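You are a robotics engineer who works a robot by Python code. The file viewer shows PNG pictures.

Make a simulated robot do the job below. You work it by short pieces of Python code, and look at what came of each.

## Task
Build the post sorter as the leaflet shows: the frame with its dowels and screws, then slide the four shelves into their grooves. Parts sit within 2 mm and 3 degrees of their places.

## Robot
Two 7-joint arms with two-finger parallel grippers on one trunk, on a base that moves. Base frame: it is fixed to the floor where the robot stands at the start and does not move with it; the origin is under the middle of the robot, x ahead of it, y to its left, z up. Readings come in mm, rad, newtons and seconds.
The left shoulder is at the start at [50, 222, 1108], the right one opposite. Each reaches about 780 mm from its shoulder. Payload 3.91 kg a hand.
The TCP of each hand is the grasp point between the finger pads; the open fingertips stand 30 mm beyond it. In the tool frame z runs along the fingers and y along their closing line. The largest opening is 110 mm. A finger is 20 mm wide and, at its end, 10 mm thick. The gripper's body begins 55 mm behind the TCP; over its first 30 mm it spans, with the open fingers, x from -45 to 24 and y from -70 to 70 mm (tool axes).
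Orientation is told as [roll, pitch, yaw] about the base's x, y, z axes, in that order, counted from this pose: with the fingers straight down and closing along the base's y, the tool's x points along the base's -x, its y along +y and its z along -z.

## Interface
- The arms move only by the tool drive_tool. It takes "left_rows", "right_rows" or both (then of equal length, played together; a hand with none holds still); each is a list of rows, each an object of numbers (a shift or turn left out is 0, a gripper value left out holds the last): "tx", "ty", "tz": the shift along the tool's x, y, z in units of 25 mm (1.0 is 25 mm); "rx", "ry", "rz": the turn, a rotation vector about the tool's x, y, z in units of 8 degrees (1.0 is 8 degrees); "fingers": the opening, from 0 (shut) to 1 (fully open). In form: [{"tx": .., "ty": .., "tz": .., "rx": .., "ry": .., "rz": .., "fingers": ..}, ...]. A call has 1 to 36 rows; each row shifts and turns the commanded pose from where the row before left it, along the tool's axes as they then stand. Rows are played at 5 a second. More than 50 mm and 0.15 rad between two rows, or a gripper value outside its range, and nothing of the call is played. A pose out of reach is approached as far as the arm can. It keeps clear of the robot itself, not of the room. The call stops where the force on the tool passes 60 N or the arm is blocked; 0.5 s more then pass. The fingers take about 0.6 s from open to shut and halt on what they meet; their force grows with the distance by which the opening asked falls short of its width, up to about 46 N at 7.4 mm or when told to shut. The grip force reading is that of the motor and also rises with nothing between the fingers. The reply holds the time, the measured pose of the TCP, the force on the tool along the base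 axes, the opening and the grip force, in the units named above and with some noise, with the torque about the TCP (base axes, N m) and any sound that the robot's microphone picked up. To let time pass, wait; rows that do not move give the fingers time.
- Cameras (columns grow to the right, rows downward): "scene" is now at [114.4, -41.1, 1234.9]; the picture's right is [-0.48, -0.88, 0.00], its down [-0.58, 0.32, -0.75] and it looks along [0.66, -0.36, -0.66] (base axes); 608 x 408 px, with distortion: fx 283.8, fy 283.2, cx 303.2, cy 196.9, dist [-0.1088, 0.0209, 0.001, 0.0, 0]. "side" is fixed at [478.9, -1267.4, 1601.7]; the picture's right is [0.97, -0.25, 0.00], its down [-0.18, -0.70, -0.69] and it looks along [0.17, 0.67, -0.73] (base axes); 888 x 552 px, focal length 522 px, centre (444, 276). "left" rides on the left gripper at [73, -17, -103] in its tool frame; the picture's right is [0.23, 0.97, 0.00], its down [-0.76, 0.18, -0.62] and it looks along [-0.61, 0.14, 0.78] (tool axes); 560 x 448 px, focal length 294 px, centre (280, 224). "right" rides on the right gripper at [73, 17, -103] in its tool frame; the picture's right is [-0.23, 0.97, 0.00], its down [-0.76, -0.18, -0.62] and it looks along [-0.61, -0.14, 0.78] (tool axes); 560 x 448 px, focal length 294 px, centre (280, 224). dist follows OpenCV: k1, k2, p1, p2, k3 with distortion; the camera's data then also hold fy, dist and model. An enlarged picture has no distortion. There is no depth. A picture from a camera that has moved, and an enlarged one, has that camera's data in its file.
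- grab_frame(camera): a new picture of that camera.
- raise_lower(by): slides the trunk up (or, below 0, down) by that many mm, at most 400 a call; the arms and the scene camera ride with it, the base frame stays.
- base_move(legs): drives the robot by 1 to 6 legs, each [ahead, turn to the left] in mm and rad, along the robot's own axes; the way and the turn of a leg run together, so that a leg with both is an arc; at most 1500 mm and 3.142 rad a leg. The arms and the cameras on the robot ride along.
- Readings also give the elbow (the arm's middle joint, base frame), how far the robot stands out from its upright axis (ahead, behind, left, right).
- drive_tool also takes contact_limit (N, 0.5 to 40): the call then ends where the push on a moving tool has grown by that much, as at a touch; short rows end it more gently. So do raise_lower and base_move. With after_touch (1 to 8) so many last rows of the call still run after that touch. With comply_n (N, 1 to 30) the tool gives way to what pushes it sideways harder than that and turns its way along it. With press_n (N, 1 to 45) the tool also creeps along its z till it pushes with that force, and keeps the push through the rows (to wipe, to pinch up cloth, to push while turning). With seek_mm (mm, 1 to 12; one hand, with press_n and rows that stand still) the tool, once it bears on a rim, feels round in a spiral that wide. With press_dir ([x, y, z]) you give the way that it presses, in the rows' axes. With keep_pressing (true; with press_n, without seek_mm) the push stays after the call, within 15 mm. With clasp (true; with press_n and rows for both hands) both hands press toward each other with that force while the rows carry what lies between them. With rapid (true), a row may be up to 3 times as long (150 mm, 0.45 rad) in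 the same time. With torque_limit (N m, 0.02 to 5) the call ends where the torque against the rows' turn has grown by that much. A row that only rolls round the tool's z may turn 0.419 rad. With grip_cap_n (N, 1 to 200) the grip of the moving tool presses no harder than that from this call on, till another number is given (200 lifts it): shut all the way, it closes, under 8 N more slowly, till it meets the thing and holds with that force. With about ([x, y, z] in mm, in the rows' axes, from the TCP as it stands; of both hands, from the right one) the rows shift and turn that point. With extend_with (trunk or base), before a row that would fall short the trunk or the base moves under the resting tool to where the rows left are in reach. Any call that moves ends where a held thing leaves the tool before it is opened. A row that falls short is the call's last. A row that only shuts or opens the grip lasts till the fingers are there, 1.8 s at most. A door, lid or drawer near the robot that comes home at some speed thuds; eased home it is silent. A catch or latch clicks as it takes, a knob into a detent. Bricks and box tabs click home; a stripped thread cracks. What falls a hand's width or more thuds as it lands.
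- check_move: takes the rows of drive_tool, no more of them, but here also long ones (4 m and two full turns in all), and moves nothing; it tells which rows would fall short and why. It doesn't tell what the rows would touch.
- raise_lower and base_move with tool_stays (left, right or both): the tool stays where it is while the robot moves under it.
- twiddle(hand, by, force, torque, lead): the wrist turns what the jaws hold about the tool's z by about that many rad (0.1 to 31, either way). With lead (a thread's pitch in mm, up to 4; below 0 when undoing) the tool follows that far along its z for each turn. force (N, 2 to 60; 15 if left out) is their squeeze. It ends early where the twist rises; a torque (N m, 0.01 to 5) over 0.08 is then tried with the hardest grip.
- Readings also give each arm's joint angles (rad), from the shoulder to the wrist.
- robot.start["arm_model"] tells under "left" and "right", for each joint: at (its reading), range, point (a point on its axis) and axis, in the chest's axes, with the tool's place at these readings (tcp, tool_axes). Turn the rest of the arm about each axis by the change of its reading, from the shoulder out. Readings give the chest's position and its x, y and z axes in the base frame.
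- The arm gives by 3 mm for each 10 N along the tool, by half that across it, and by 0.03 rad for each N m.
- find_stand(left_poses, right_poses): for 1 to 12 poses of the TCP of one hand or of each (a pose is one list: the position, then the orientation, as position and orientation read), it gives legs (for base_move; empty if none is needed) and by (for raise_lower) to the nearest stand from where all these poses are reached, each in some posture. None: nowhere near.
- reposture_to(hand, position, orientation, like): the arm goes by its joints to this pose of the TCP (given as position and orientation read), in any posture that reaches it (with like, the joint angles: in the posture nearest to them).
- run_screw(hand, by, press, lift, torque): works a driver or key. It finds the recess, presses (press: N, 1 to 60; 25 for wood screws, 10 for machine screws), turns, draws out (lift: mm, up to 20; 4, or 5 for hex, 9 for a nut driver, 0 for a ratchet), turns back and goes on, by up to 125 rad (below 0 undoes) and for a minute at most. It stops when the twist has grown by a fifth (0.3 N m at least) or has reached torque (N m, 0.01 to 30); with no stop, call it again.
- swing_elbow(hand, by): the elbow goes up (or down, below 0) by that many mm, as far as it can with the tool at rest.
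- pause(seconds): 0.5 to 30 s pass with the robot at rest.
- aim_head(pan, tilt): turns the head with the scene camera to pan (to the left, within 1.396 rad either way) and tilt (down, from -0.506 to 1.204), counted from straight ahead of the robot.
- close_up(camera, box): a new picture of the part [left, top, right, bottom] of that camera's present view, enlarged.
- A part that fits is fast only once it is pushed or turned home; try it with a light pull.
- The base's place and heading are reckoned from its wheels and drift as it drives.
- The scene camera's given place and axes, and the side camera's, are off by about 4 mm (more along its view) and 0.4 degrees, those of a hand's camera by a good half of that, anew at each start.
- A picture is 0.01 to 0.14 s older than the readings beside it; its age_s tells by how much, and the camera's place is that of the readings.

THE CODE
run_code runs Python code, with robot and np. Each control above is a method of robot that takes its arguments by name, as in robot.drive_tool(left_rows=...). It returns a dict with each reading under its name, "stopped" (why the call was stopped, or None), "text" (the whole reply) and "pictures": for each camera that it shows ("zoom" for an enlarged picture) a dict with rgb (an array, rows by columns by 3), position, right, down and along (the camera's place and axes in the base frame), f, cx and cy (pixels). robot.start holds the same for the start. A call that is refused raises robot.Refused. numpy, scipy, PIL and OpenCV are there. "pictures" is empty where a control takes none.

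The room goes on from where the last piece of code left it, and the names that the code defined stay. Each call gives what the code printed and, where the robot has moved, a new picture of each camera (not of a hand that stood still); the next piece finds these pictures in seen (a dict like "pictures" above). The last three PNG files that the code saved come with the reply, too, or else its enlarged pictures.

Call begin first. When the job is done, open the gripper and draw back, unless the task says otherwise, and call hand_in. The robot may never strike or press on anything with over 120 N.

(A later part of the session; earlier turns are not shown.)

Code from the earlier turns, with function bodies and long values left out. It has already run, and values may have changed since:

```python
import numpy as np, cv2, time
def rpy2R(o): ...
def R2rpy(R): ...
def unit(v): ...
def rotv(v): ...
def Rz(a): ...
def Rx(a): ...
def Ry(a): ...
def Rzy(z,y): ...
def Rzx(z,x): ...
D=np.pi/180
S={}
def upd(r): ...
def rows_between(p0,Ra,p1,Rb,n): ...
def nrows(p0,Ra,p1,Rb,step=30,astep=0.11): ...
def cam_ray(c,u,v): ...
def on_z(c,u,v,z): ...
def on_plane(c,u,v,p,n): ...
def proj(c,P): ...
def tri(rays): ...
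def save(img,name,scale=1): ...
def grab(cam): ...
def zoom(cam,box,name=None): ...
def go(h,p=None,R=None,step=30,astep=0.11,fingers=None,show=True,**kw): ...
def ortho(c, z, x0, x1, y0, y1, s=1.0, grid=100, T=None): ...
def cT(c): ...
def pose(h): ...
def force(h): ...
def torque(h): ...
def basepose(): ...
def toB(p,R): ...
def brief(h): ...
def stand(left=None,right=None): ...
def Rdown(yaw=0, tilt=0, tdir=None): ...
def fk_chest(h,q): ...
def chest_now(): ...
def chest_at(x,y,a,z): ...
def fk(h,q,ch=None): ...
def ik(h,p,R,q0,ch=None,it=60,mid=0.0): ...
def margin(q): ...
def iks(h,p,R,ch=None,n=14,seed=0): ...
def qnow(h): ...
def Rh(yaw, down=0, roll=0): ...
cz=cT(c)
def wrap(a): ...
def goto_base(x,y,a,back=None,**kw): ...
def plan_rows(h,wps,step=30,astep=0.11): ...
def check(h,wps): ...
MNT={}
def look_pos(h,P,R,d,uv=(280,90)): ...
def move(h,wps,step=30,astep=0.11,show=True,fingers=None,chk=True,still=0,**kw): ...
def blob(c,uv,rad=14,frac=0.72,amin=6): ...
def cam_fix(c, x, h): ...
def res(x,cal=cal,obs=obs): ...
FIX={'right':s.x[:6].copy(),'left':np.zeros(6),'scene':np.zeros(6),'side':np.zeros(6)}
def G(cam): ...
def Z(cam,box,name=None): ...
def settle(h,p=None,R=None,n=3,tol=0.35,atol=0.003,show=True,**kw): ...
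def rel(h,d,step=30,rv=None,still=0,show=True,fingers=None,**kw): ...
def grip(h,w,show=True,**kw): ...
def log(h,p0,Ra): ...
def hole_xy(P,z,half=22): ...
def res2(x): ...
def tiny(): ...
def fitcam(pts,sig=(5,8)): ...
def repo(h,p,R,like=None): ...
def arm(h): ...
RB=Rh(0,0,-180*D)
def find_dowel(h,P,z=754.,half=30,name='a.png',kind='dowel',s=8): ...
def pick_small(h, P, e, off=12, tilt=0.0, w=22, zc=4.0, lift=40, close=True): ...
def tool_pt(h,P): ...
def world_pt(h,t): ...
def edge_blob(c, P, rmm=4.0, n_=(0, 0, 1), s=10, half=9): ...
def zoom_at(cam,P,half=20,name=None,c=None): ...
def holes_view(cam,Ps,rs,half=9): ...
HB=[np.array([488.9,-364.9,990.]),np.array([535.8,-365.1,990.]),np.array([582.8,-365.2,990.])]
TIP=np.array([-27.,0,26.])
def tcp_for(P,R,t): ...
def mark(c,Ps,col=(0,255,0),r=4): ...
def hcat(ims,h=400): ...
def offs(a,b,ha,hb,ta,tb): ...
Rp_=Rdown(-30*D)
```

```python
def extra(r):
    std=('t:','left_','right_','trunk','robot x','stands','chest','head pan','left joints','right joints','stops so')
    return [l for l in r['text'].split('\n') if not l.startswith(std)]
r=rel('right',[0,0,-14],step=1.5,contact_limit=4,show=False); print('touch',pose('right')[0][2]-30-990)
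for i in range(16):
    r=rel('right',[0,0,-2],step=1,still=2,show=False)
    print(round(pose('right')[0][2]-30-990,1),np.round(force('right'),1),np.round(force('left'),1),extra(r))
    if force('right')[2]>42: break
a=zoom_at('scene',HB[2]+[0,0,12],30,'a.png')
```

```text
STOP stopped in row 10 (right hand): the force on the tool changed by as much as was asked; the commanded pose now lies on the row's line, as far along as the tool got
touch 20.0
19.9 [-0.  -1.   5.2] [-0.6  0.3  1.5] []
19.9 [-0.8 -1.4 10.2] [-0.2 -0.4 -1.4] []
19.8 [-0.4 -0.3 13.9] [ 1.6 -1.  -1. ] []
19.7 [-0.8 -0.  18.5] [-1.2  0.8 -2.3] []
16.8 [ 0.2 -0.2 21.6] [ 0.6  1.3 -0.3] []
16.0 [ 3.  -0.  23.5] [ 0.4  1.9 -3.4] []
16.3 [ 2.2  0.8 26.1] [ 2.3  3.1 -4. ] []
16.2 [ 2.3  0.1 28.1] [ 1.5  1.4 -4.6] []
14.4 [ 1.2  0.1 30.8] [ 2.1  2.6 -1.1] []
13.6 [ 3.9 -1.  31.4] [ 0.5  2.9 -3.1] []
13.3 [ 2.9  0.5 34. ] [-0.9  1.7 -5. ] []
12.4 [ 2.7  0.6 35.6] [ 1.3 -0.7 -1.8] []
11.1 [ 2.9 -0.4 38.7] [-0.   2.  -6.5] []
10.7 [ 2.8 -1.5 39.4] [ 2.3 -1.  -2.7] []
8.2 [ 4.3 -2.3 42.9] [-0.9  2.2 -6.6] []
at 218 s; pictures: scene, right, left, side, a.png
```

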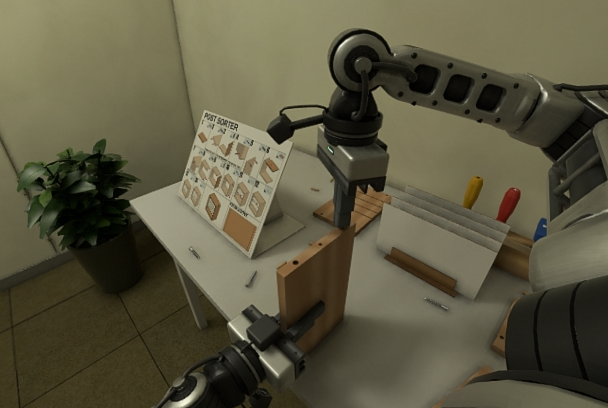

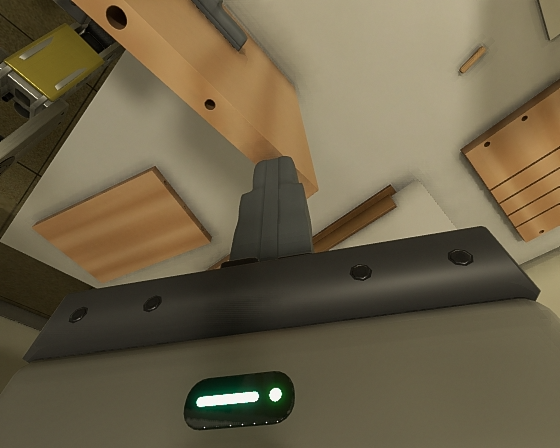

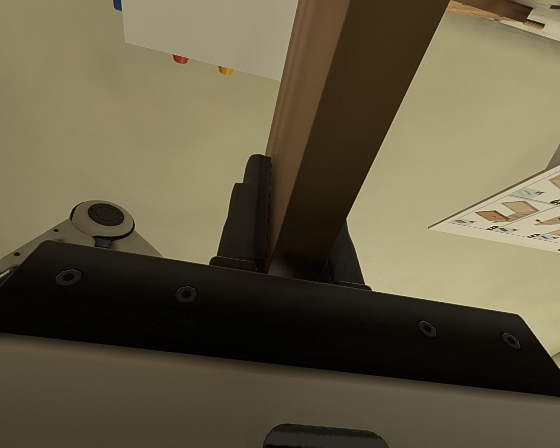

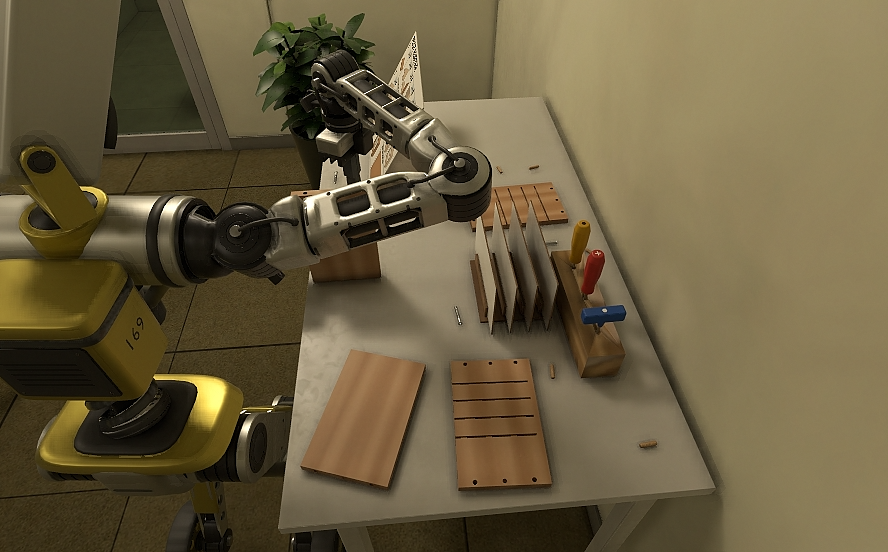

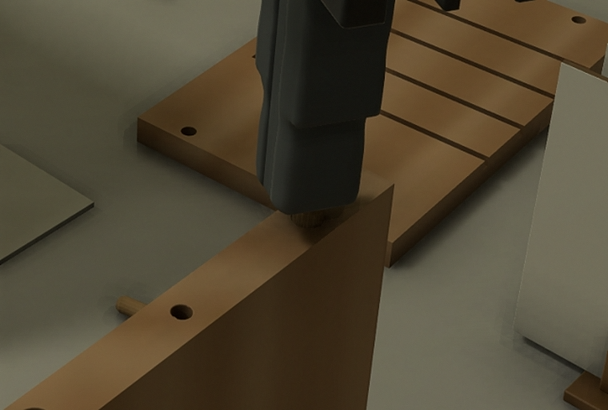

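```python
rel('right',[0,0,30],step=4,show=False)
def touch(h,P,R=None,above=8,lim=2.5,depth=14,back=12):
    P=np.array(P,float)
    settle(h,P+[0,0,30+above],R,n=2,tol=1.2,atol=0.01,show=False)
    r=rel(h,[0,0,-depth],step=1.0,contact_limit=lim,show=False)
    ok=r['stopped'] is not None
    zs=[]
    for k in range(2):
        rel(h,[0,0,-1.5],step=1,still=1,show=False); zs.append((round(pose(h)[0][2]-30,1),round(force(h)[2],1)))
    rel(h,[0,0,back],step=6,show=False)
    print('touch',ok,zs); return np.mean([z for z,f in zs])
z1=touch('right',HB[2]+[0,0,9],Rp_)
z0=touch('right',HB[1]+[10,0,0],Rp_,back=25)
print(z1-z0)
a=zoom_at('scene',HB[2]+[0,0,12],30,'a.png')
```

```text
STOP stopped in row 11 (right hand): the force on the tool changed by as much as was asked; the commanded pose now lies on the row's line, as far along as the tool got
touch True [(np.float64(999.6), np.float64(4.7)), (np.float64(999.6), np.float64(7.9))]
STOP stopped in row 11 (right hand): the force on the tool changed by as much as was asked; the commanded pose now lies on the row's line, as far along as the tool got
touch True [(np.float64(988.4), np.float64(2.0)), (np.float64(988.4), np.float64(5.3))]
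11.200000000000045
at 233 s; pictures: scene, right, left, side, a.png
```

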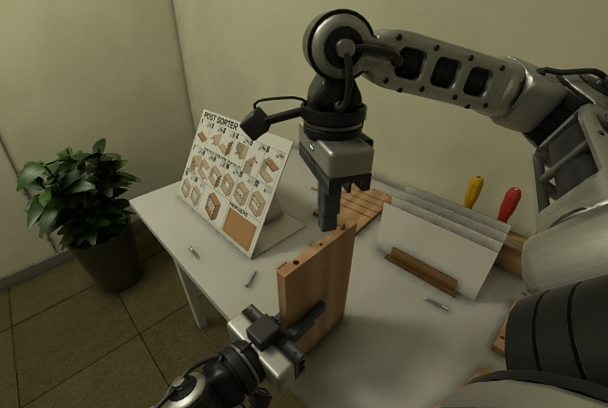

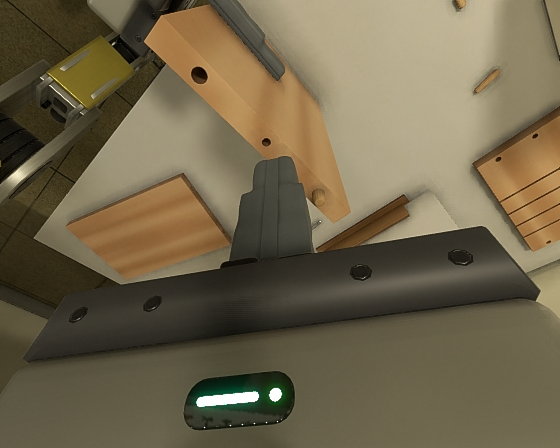

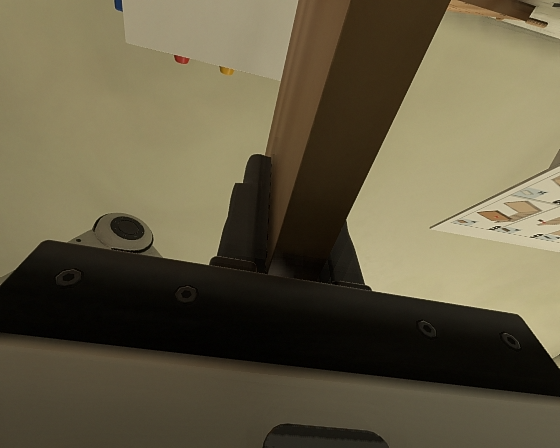

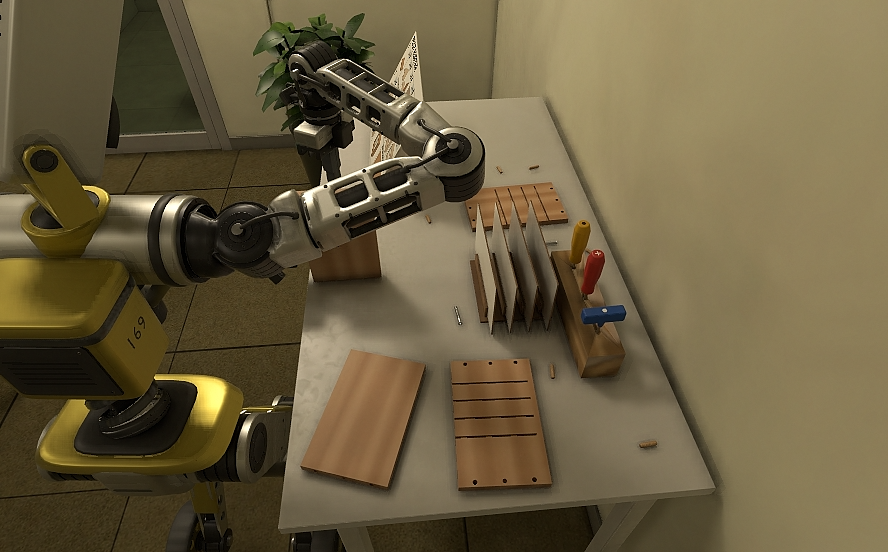

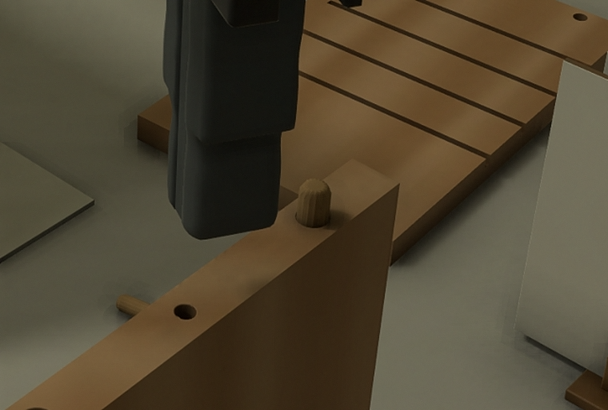

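```python
def press(h,fmax=52,maxd=60,dirv=(0,0,-1),fast=5,zref=0,quiet=False,stop_z=None):
    dirv=np.array(dirv,float); out=[]; d=0
    while d<maxd:
        f=-force(h)@dirv
        if f>fmax-1.5: break
        if stop_z is not None and pose(h)[0][2]<stop_z: break
        st=float(np.clip((fmax-f)/3.3,1,fast)); d+=st
        r=rel(h,dirv*st,step=1.5,still=2,show=False)
        out.append((float(round(pose(h)[0][2]-zref,1)),float(round(-force(h)@dirv,1))))
        if extra(r): print(extra(r))
        if r['stopped']: break
    if not quiet: print('press',out,'F',np.round(force(h),1))
    return d
settle('right',HB[2]+[0,0,30+16],Rp_,n=3,tol=1.0,atol=0.01)
d=press('right',54,zref=30+988.4)
rel('right',[0,0,d+12],step=4,show=False)
b=zoom_at('scene',HB[2]+[0,0,12],30)
save(hcat([a['rgb'][150:250,270:360],b['rgb'][150:250,270:360]],500),'a.png')
```

```text
settled 2 err [-0.09 -0.5   0.2 ] 0.0056
press [(12.1, -0.4), (10.9, 8.4), (10.8, 18.3), (10.7, 30.0), (10.3, 43.2), (10.0, 46.0), (8.9, 50.6), (8.9, 52.8)] F [-0.8 -4.  52.8]
at 246 s; pictures: scene, right, side, a.png
```

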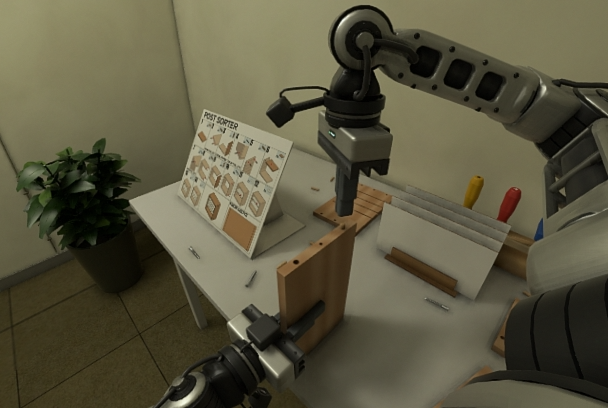

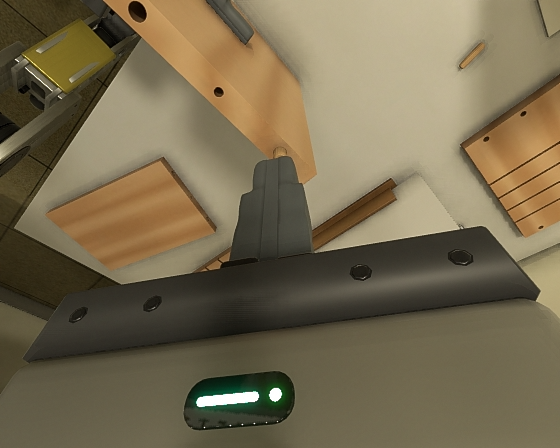

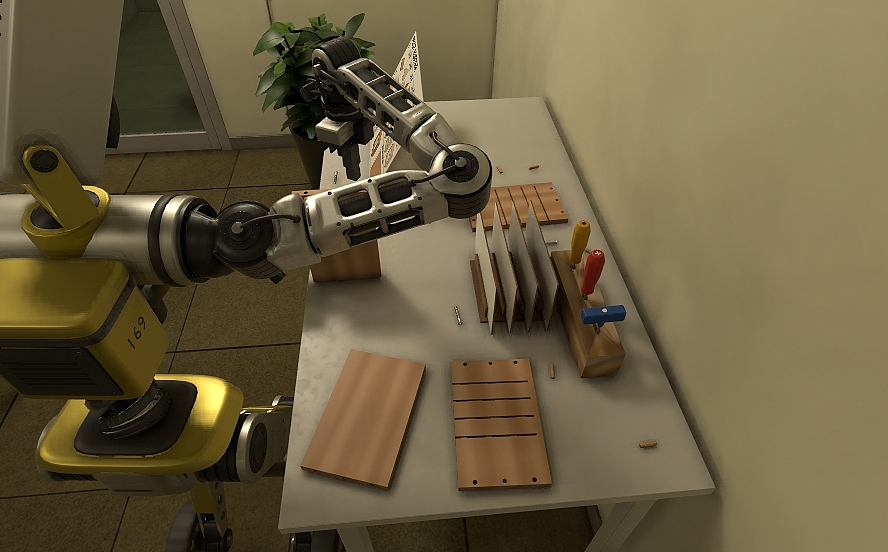

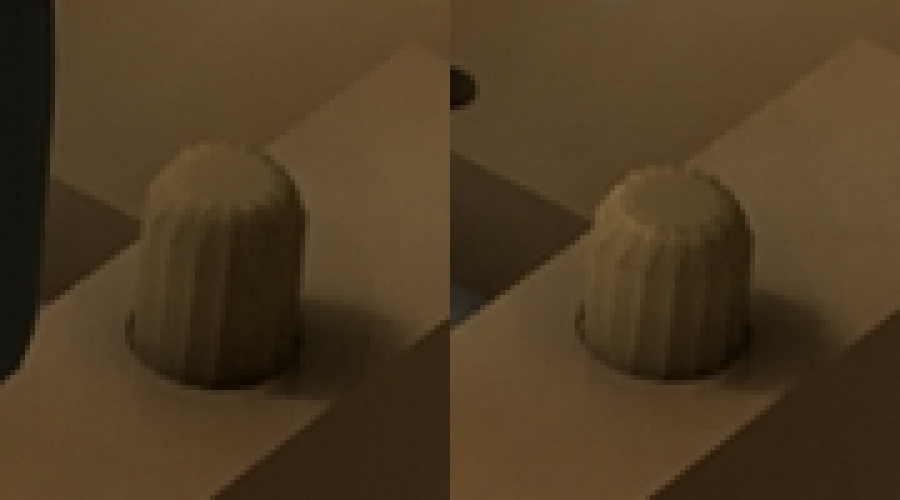

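```python
for c_,t,bb in [(a,(270+222/5,150+182/5),(270+215/5,150+338/5)),(b,(270+(672-450)/5,150+200/5),(270+(665-450)/5,150+330/5))]:
    B_=on_z(c_,*bb,988.4); o,dv=cam_ray(c_,*t); k=((B_-o)[:2]@dv[:2])/(dv[:2]@dv[:2]); print('stands out',(o+k*dv-B_))
def cam_place(h,C,R):
    t,M=MNT[h]; return np.array(C,float)-R@(t+M@FIX[h][:3])
R=Rdown(-30*D)
C=HB[0]+[-28,14,190]
move('right',[(cam_place('right',C,R),R)],still=2)
c=zoom_at('right',HB[0],10); P=HB[0].copy(); P[2]=988.4
im=ortho(c,988.4,P[0]-8,P[0]+8,P[1]-8,P[1]+8,30,0); print(c['position']-P)
save(np.clip(255*(im/160.)**0.5,0,255),'a.png')
```

```text
stands out [-0.2   0.3   9.87]
stands out [-0.14  0.2   8.25]
right p=[513.6, -406.6, 1076.1] z=[-0.001, 0.002, -1.0] x=[-0.865, 0.501, 0.002] F=[-0.3, -0.9, -0.5] T=[0.02, -0.01, 0.0] w=0.2 g=34.4
[-30.4   12.61 190.54]
at 247 s; pictures: scene, right, side, a.png
```

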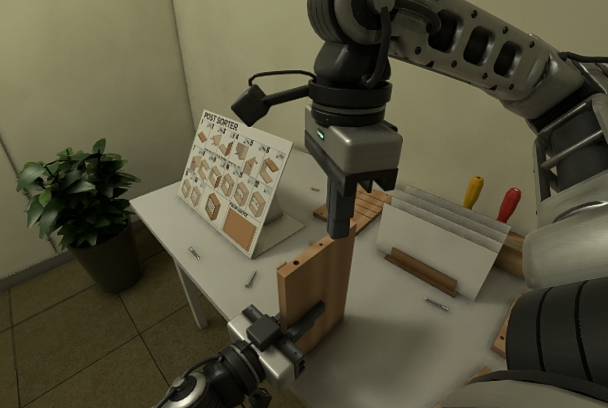

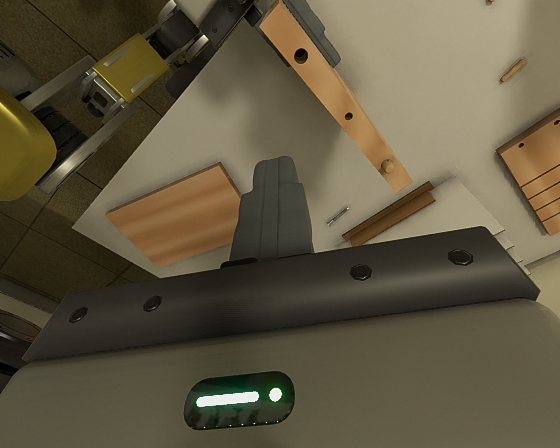

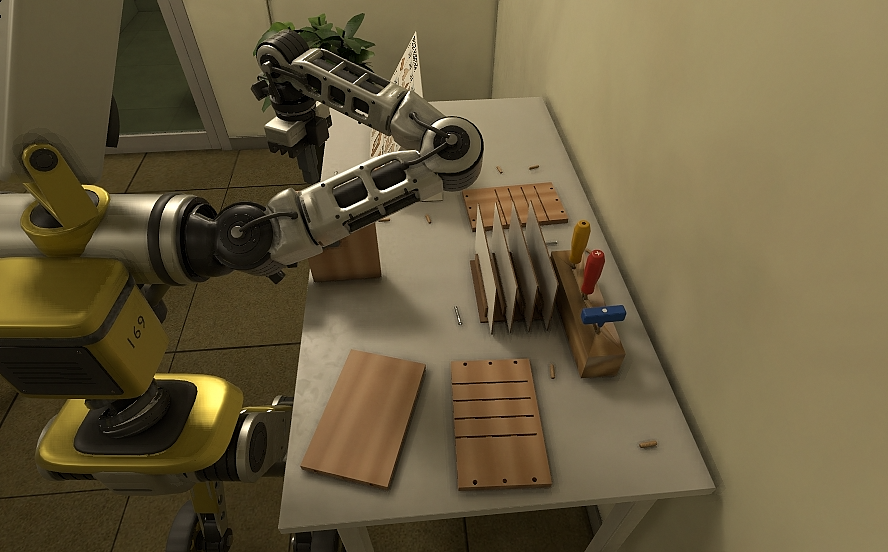

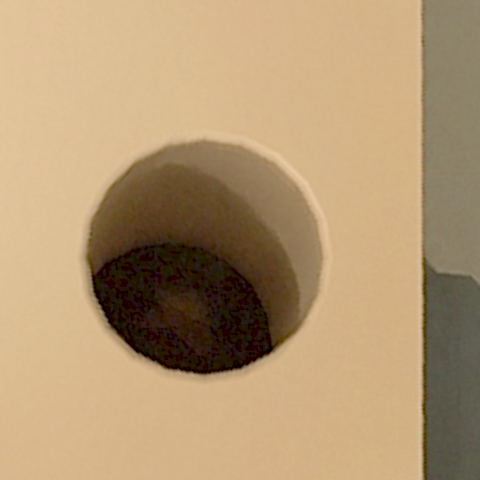

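```python
R=Rdown(100*D)
move('right',[([600,-380,1090],Rdown(0)),([720,-260,1050],Rdown(60*D)),([728,-215,930],R),([728,-205,840],R)],fingers=40/110,still=2); arm('right')
d=find_dowel('right',[728,-189])
```

```text
CHECK: right hand would fall short: row 7, 8 (row 7: joint 7 at its end (1 is at the shoulder); short by 36.0 mm and 0.209 rad; another posture of the arm reaches the last pose; with extend_with the robot looks for a place from which the rows are in reach)
Traceback (most recent call last):
  File "code44", line 3, in <module>
    move('right',[([600,-380,1090],Rdown(0)),([720,-260,1050],Rdown(60*D)),([728,-215,930],R),([728,-205,840],R)],fingers=40/110,still=2); arm('right')
    ~~~~^^^^^^^^^^^^^^^^^^^^^^^^^^^^^^^^^^^^^^^^^^^^^^^^^^^^^^^^^^^^^^^^^^^^^^^^^^^^^^^^^^^^^^^^^^^^^^^^^^^^^^^^^^^^^^^^^^^^^^^^^^^^^^^^^
  File "code17", line 20, in move
    if chk!='warn': raise RuntimeError('not reachable')
                    ^^^^^^^^^^^^^^^^^^^^^^^^^^^^^^^^^^^
RuntimeError: not reachable
at 247 s; pictures: scene, side
```

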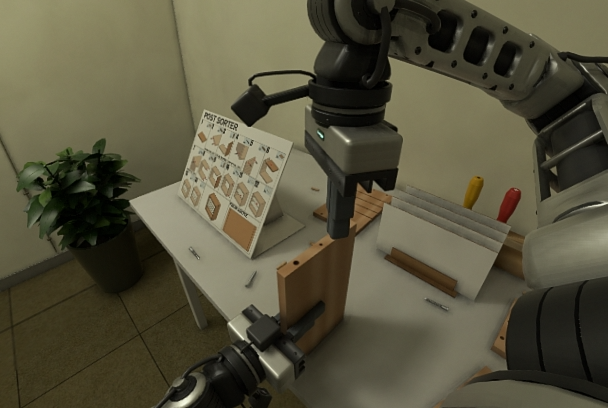

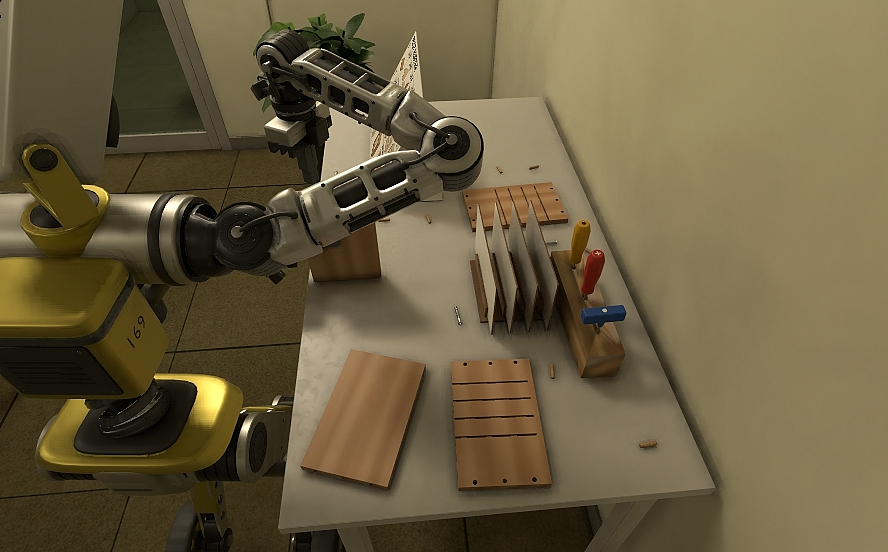

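```python
R=Rdown(88*D)
move('right',[([600,-380,1090],Rdown(0)),([720,-260,1050],Rdown(60*D)),([728,-215,930],R),([728,-205,840],R)],fingers=40/110,still=2); arm('right')
d=find_dowel('right',[728,-189])
```

```text
CHECK: right hand would fall short: row 6, 7 (row 6: joint 7 at its end (1 is at the shoulder); short by 4.0 mm and 0.017 rad; another posture of the arm reaches the last pose; with extend_with the robot looks for a place from which the rows are in reach)
Traceback (most recent call last):
  File "code45", line 3, in <module>
    move('right',[([600,-380,1090],Rdown(0)),([720,-260,1050],Rdown(60*D)),([728,-215,930],R),([728,-205,840],R)],fingers=40/110,still=2); arm('right')
    ~~~~^^^^^^^^^^^^^^^^^^^^^^^^^^^^^^^^^^^^^^^^^^^^^^^^^^^^^^^^^^^^^^^^^^^^^^^^^^^^^^^^^^^^^^^^^^^^^^^^^^^^^^^^^^^^^^^^^^^^^^^^^^^^^^^^^
  File "code17", line 20, in move
    if chk!='warn': raise RuntimeError('not reachable')
                    ^^^^^^^^^^^^^^^^^^^^^^^^^^^^^^^^^^^
RuntimeError: not reachable
at 247 s; pictures: scene, side
```

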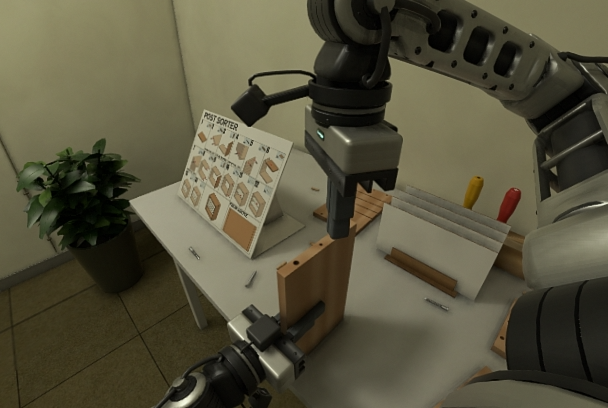

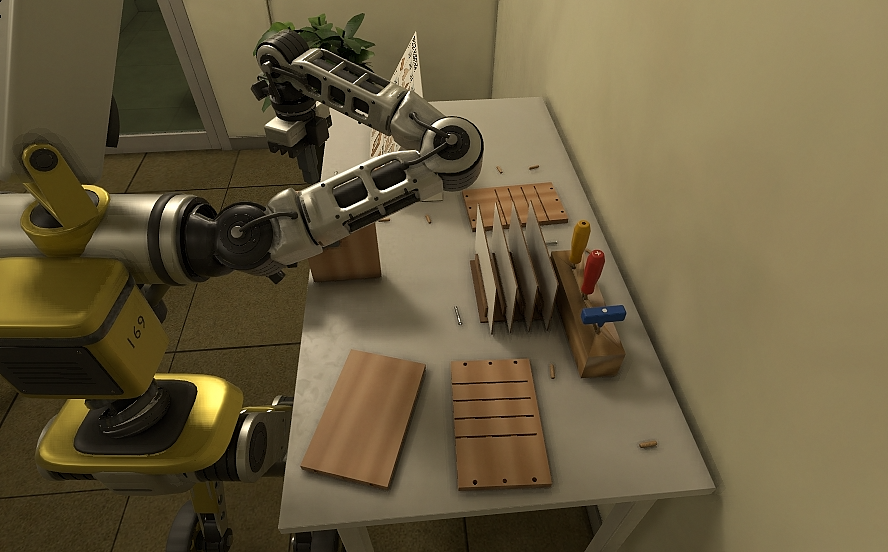

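```python
for y in (-258,-254,-250,-245):
    R=Rdown(y*D)
    wp=[([600,-380,1090],Rdown(-60*D)),([700,-330,1060],Rdown(-150*D)),([720,-280,1030],Rdown(-230*D)),([728,-215,930],R),([728,-205,840],R),([728,-200,780],R)]
    t=check('right',wp)['text']; print(y,t[:150])
    if 'every' in t:
        move('right',wp[:-1],fingers=40/110,still=2); arm('right')
        d=find_dowel('right',[728,-189]); break
```

```text
-258 every row is in reach
right p=[728.5, -202.5, 841.8] z=[0.005, -0.003, -1.0] x=[0.212, -0.977, 0.004] F=[-0.1, -0.2, 0.2] T=[0.01, 0.04, -0.01] w=40.3 g=0.1
right q [ 1.67  0.98 -2.03  1.18 -1.38  1.24  2.97] elbow [ 717. -478. 1118.]
dowel [ 729.6  -187.53] dir 102.0 len 31.3 wid 7.8
at 256 s; pictures: scene, right, left, side, a.png
```

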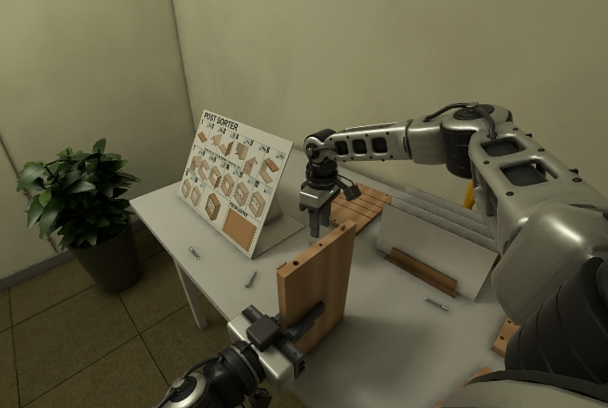

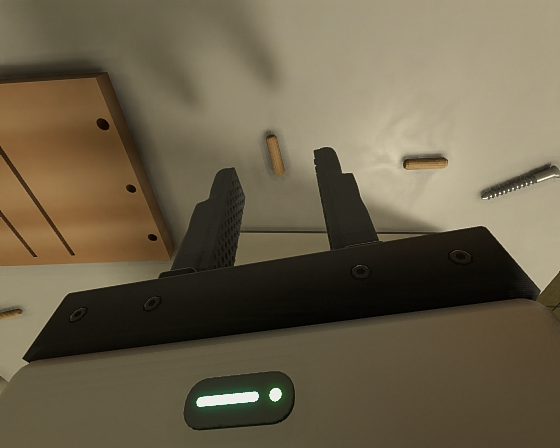

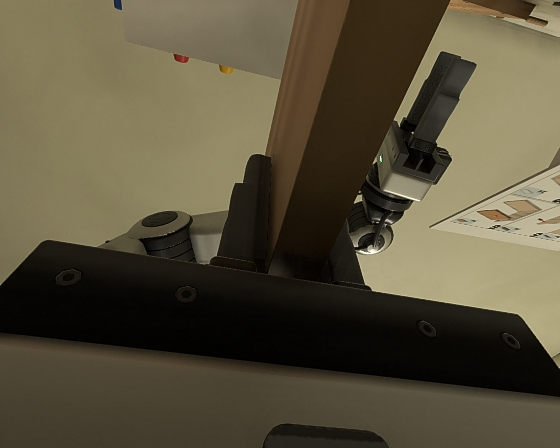

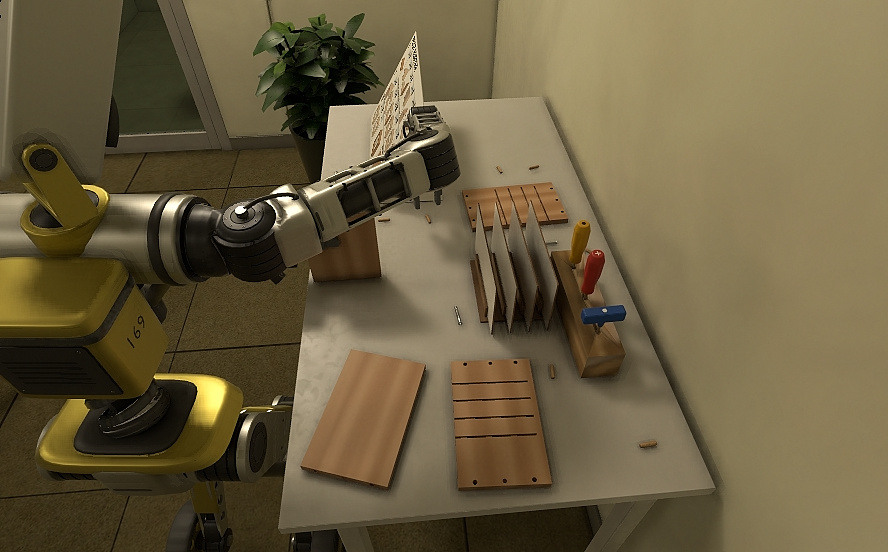

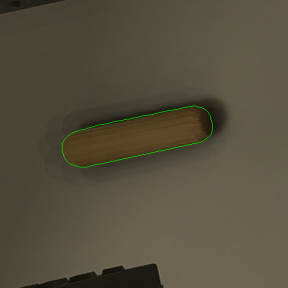

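```python
P,e=d; e=-e if e[1]<0 else e
TAU=14*D
pick_small('right',P,e,off=10.5,tilt=TAU)
dc=tool_pt('right',P); de=pose('right')[1].T@e; print('dowel in tool',dc,de); TIP=dc+15*de; TIP[1]=0
grip('right',0)
rel('right',[0,0,60],step=8)
c=Z('right',[220,120,340,216],'a.png')
move('right',[([728,-260,1040],Rdown(-230*D)),([720,-330,1080],Rdown(-150*D)),([720,-400,1090],Rdown(-50*D))]); arm('right')
rel('left',[0,0,12],step=4,show=False); move('left',[([555,-305,881],RB)],step=10)
settle('left',[555,-305,877],RB,n=3,tol=1,atol=0.004)
r=rel('left',[0,0,-14],step=1.5,contact_limit=5); rel('left',[0,0,-2],still=3)
```

```text
settled 2 err [ 0.75 -1.    1.43] 0.0031
STOP stopped in row 8 (right hand): the force on the tool changed by as much as was asked; the commanded pose now lies on the row's line, as far along as the tool got
right p=[732.0, -204.2, 781.6] z=[-0.047, 0.237, -0.97] x=[0.202, -0.949, -0.242] F=[-0.5, -0.5, 1.1] T=[-0.05, 0.02, -0.03] w=22.1 g=0.4
dowel in tool [-9.63 -1.04 30.84] [-0.97  0.    0.24]
right p=[732.1, -204.1, 781.6] z=[-0.047, 0.237, -0.97] x=[0.202, -0.949, -0.242] F=[-0.5, 0.5, 0.4] T=[0.02, -0.01, 0.01] w=6.3 g=46.1
right p=[732.5, -204.3, 841.9] z=[-0.047, 0.237, -0.97] x=[0.202, -0.949, -0.242] F=[0.1, -0.8, 0.3] T=[0.01, -0.01, 0.03] w=6.3 g=46.4
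CHECK: right hand would fall short: row 9 (row 9: joint 1, 6 at its end (1 is at the shoulder); short by 18.0 mm and 0.401 rad; another posture of the arm reaches the last pose; with extend_with the robot looks for a place from which the rows are in reach)
Traceback (most recent call last):
  File "code47", line 9, in <module>
    move('right',[([728,-260,1040],Rdown(-230*D)),([720,-330,1080],Rdown(-150*D)),([720,-400,1090],Rdown(-50*D))]); arm('right')
    ~~~~^^^^^^^^^^^^^^^^^^^^^^^^^^^^^^^^^^^^^^^^^^^^^^^^^^^^^^^^^^^^^^^^^^^^^^^^^^^^^^^^^^^^^^^^^^^^^^^^^^^^^^^^^^
  File "code17", line 20, in move
    if chk!='warn': raise RuntimeError('not reachable')
                    ^^^^^^^^^^^^^^^^^^^^^^^^^^^^^^^^^^^
RuntimeError: not reachable
at 264 s; pictures: scene, right, side, a.png
```

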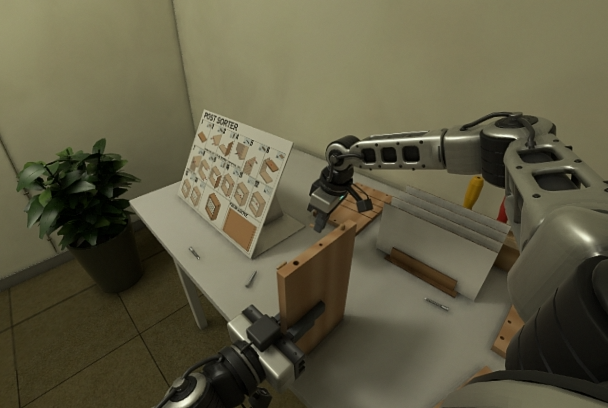

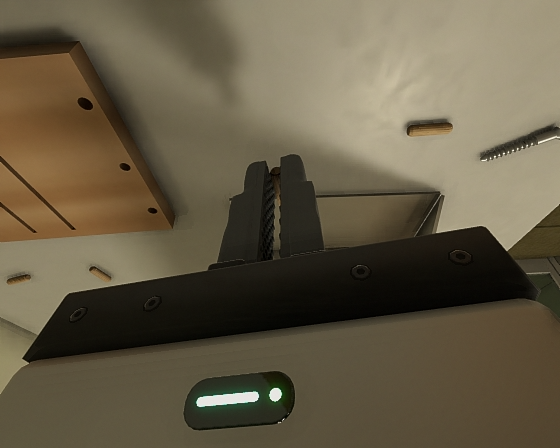

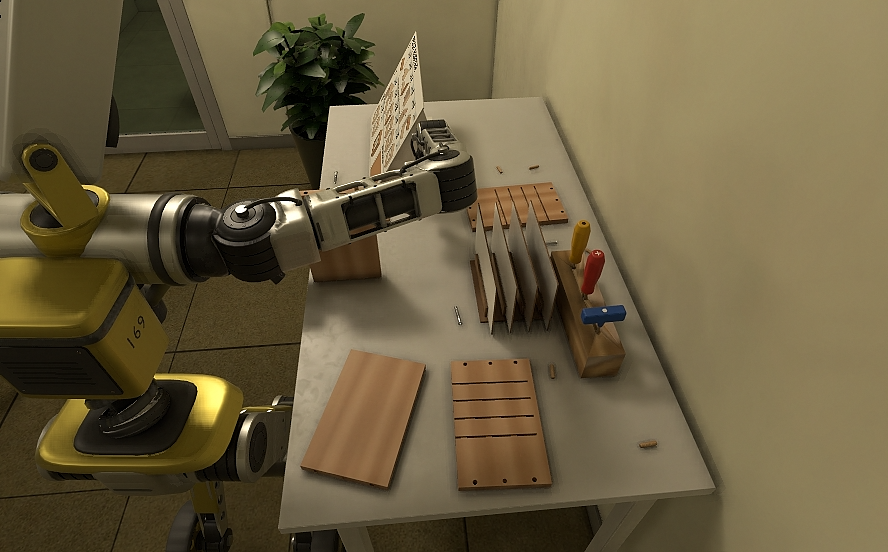

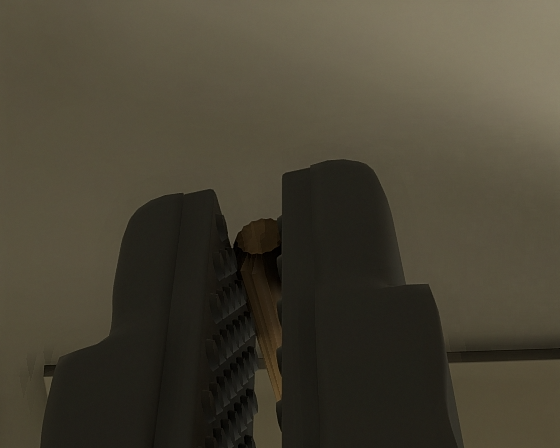

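```python
move('right',[([728,-260,1000],Rdown(-230*D)),([735,-330,1020],Rdown(-150*D)),([740,-420,1020],Rdown(-50*D))]); arm('right')
rel('left',[0,0,12],step=4,show=False); move('left',[([555,-305,881],RB)],step=10)
settle('left',[555,-305,877],RB,n=3,tol=1,atol=0.004)
r=rel('left',[0,0,-14],step=1.5,contact_limit=5); rel('left',[0,0,-2],still=3)
c=Z('side',[150,340,330,500],'a.png')
```

```text
right p=[741.3, -420.2, 1019.5] z=[-0.002, -0.002, -1.0] x=[-0.642, 0.767, -0.0] F=[-0.9, 1.2, -1.2] T=[-0.0, 0.01, 0.02] w=6.3 g=45.8
right q [ 2.13  1.73 -1.72  1.95 -1.5   1.98 -0.56] elbow [ 758. -683. 1092.]
left p=[554.8, -304.4, 882.0] z=[1.0, 0.002, 0.001] x=[0.001, 0.001, -1.0] F=[-0.2, 0.7, -3.9] T=[0.01, 0.15, -0.03] w=14.6 g=45.6
settled 2 err [ 1.35 -1.85 -0.6 ] 0.0022
STOP stopped in row 9 (left hand): the force on the tool changed by as much as was asked; the commanded pose now lies on the row's line, as far along as the tool got
left p=[553.5, -304.8, 870.5] z=[1.0, 0.006, 0.009] x=[0.009, 0.0, -1.0] F=[0.3, 1.0, 0.8] T=[0.08, -0.3, 0.06] w=14.6 g=46.0
left p=[553.3, -304.4, 870.5] z=[1.0, 0.002, 0.01] x=[0.01, 0.0, -1.0] F=[0.3, 1.8, 2.1] T=[0.14, -0.52, 0.12] w=14.7 g=45.9
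at 280 s; pictures: scene, right, left, side, a.png
```

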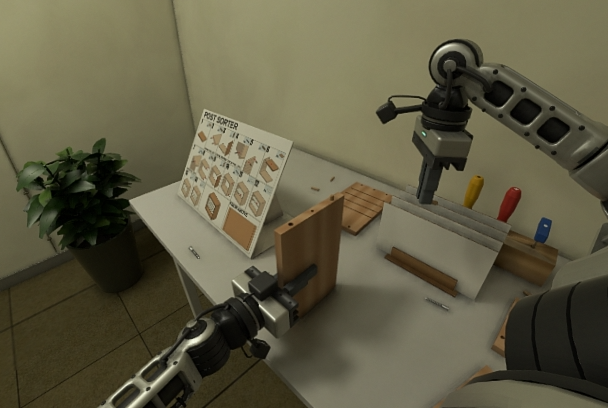

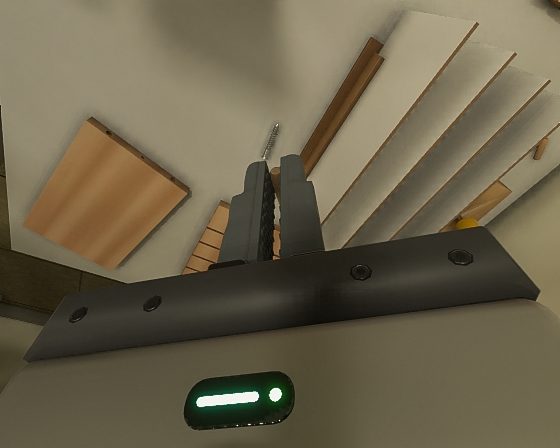

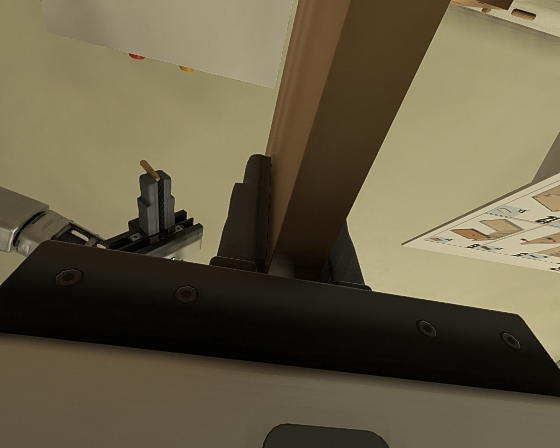

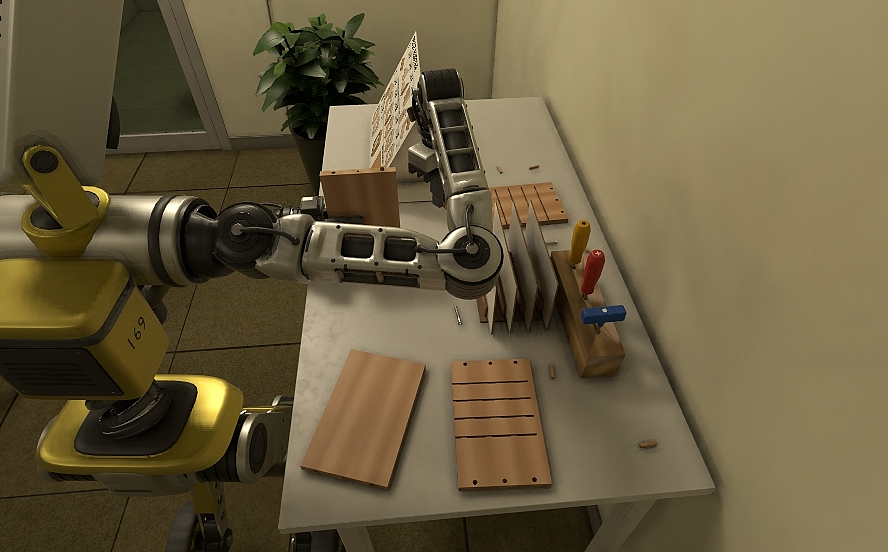

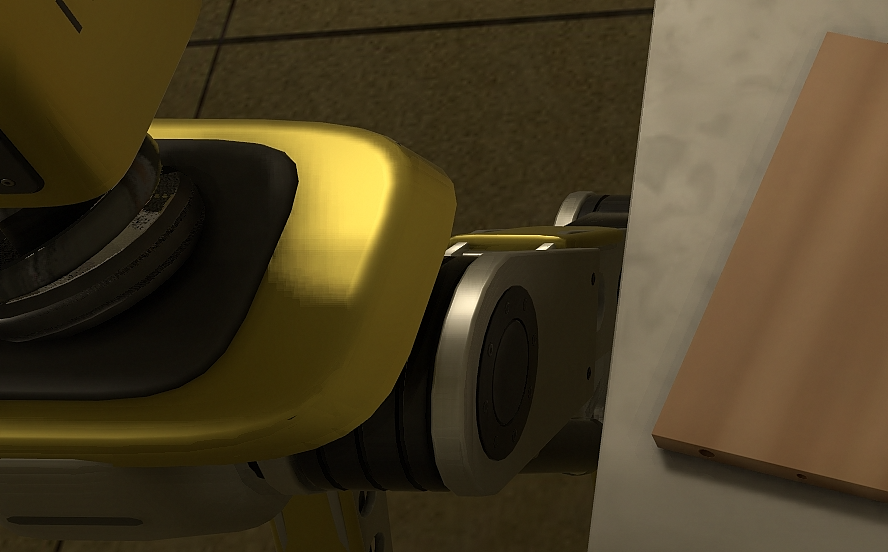

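```python
x,y,a_=basepose()
o1,d1=cam_ray(cam_fix(cz,FIX['side'],0),177,240); Ra=Rz(9.4*D-0.0)
o2,d2=cam_ray(c,507,372); Rb=Rz(a_)
print('hub in robot frame',tri([(Ra.T@o1,Ra.T@d1),(Rb.T@(o2-[x,y,0]),Rb.T@d2)]))
rel('left',[0,0,1.5],show=False); grip('left',19); settle('left',None,RB,n=2); grip('left',0)
pl=pose('left')[0]
HB=[np.array([pl[0]-505+x,pl[1]-0.5,988.4]) for x in (488.9,535.8,582.8)]
R=Rh(135*D,50*D); p=look_pos('right',HB[0],R,230,(280,95)); print(p)
move('right',[([690,-400,1060],Rh(135*D,70*D)),(p,R)],still=2); arm('right')
o,im=holes_view('right',HB[:2],[4,2.5],half=12); save(im,'a.png')
```

```text
hub in robot frame (array([ -81.8 , -168.62,  751.44]), [1.1, 1.1])
left p=[553.3, -305.0, 870.6] z=[1.0, 0.002, 0.009] x=[0.009, -0.001, -1.0] F=[0.5, 0.1, 0.3] T=[-0.02, -0.0, -0.03] w=18.7 g=0.0
settled 1 err [0.18 0.13 0.5 ] 0.0022
left p=[553.3, -304.6, 870.1] z=[1.0, 0.004, 0.002] x=[0.002, -0.0, -1.0] F=[-0.5, -0.1, 0.7] T=[-0.02, -0.14, 0.0] w=14.8 g=46.0
[ 596.71 -371.03 1070.95]
right p=[596.5, -371.4, 1071.7] z=[-0.453, 0.455, -0.767] x=[-0.54, 0.544, 0.642] F=[0.9, 0.2, 0.3] T=[-0.02, 0.02, 0.0] w=6.3 g=46.7
right q [ 2.19  1.8  -1.66  2.21 -1.09  1.42 -0.38] elbow [ 751. -699. 1075.]
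   right [ 537.08 -302.33  988.4 ] 3.8 0.05
   right [ 583.88 -302.33  988.4 ] 2.3 0.05
at 286 s; pictures: scene, right, left, side, a.png
```

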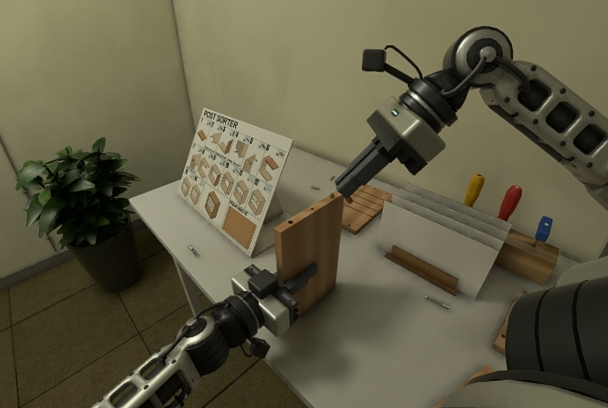

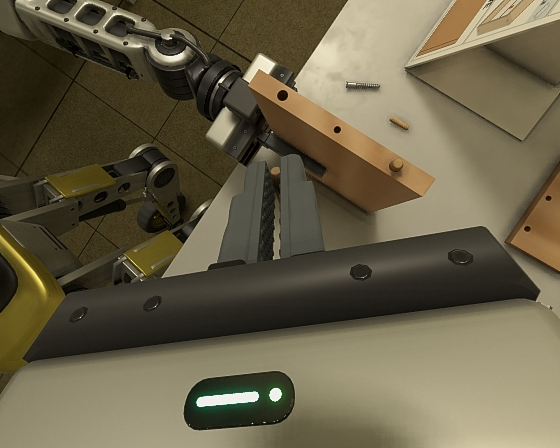

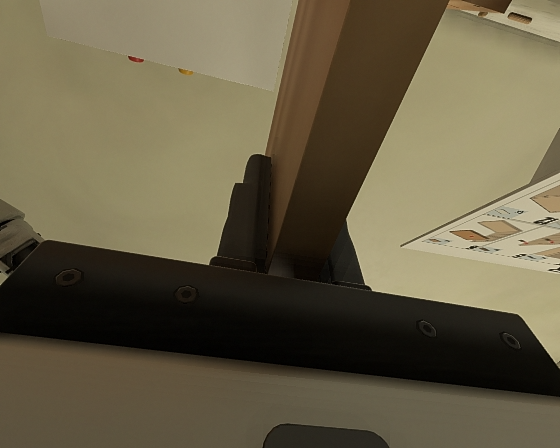

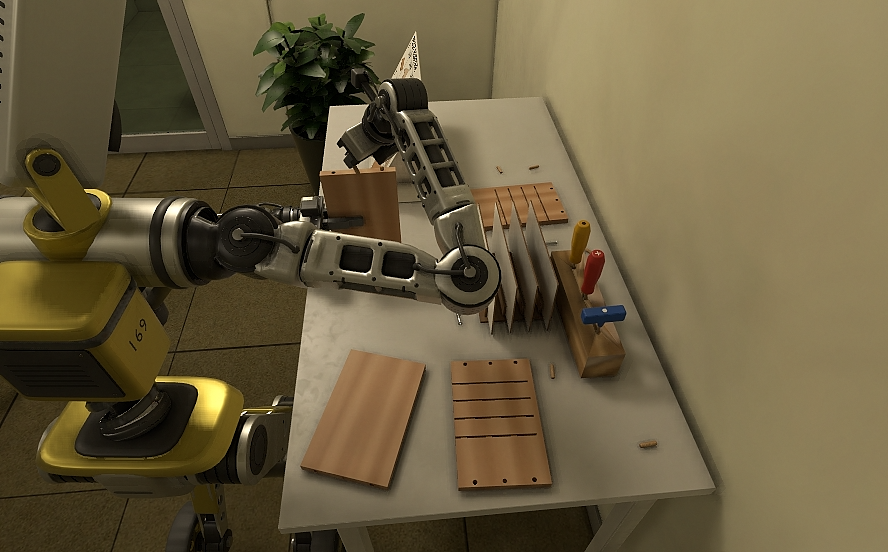

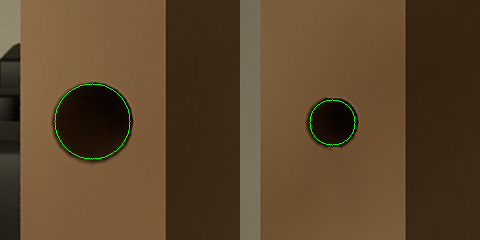

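```python
Hn=np.array([538.6,-304.0,988.4]); Ri=Rh(130*D,TAU)
move('right',[(tcp_for(Hn+[10,-10,40],Ri,TIP),Ri)],astep=0.08); arm('right')
settle('right',tcp_for(Hn+[0,0,5],Ri,TIP),Ri,n=4,tol=0.8,atol=0.006); arm('right')
def two_views(P,half=12,cams=('scene','side'),marks=(),px=480,name='a.png'):
    # small virtual pinhole crops aimed at P, upright, with a common scale
    out=[];ims=[]
    for cam in cams:
        c=zoom_at(cam,P,half*1.3); v=virt(c,P,half,px); out.append(v); ims.append(mark(v,marks))
    save(np.hstack(ims),name); return out
def virt(c,P,half,px=480,up=(0,0,1)):
    o=np.array(c['position']); al=unit(np.array(P)-o); rt=unit(np.cross(al,up)); dn=np.cross(al,rt); f=px/2/half*np.linalg.norm(np.array(P)-o)
    U,V=np.meshgrid(np.arange(px)+0.5-px/2,np.arange(px)+0.5-px/2)
    pts=o+100*(al[None]+U.reshape(-1,1)/f*rt+V.reshape(-1,1)/f*dn); uv=proj(c,pts).astype(np.float32)
    im=cv2.remap(np.ascontiguousarray(c['rgb']),uv[:,0].reshape(px,px)-0.5,uv[:,1].reshape(px,px)-0.5,cv2.INTER_CUBIC)
    m=np.percentile(im,98); im=np.clip(255*(im/max(m*1.1,40))**0.8,0,255).astype(np.uint8)
    return dict(position=o,along=al,right=rt,down=dn,f=f,cx=px/2,cy=px/2,rgb=im,T=True)
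va,vb=two_views(Hn+[0,0,10],20)
print(world_pt('right',TIP)-Hn)
```

```text
right p=[567.8, -334.3, 1059.5] z=[-0.627, 0.74, -0.243] x=[-0.156, 0.187, 0.97] F=[0.1, 0.0, -0.2] T=[-0.0, 0.01, -0.02] w=6.3 g=46.2
right q [ 2.32  2.09 -2.12  2.32 -0.99  0.76 -0.72] elbow [ 720. -750. 1014.]
settled 3 err [0.31 0.32 0.1 ] 0.0046
right q [ 2.31  2.07 -2.25  2.32 -1.01  0.65 -0.81] elbow [ 721. -747. 1014.]
[-0.46 -0.3   4.99]
at 291 s; pictures: scene, right, left, side, a.png
```

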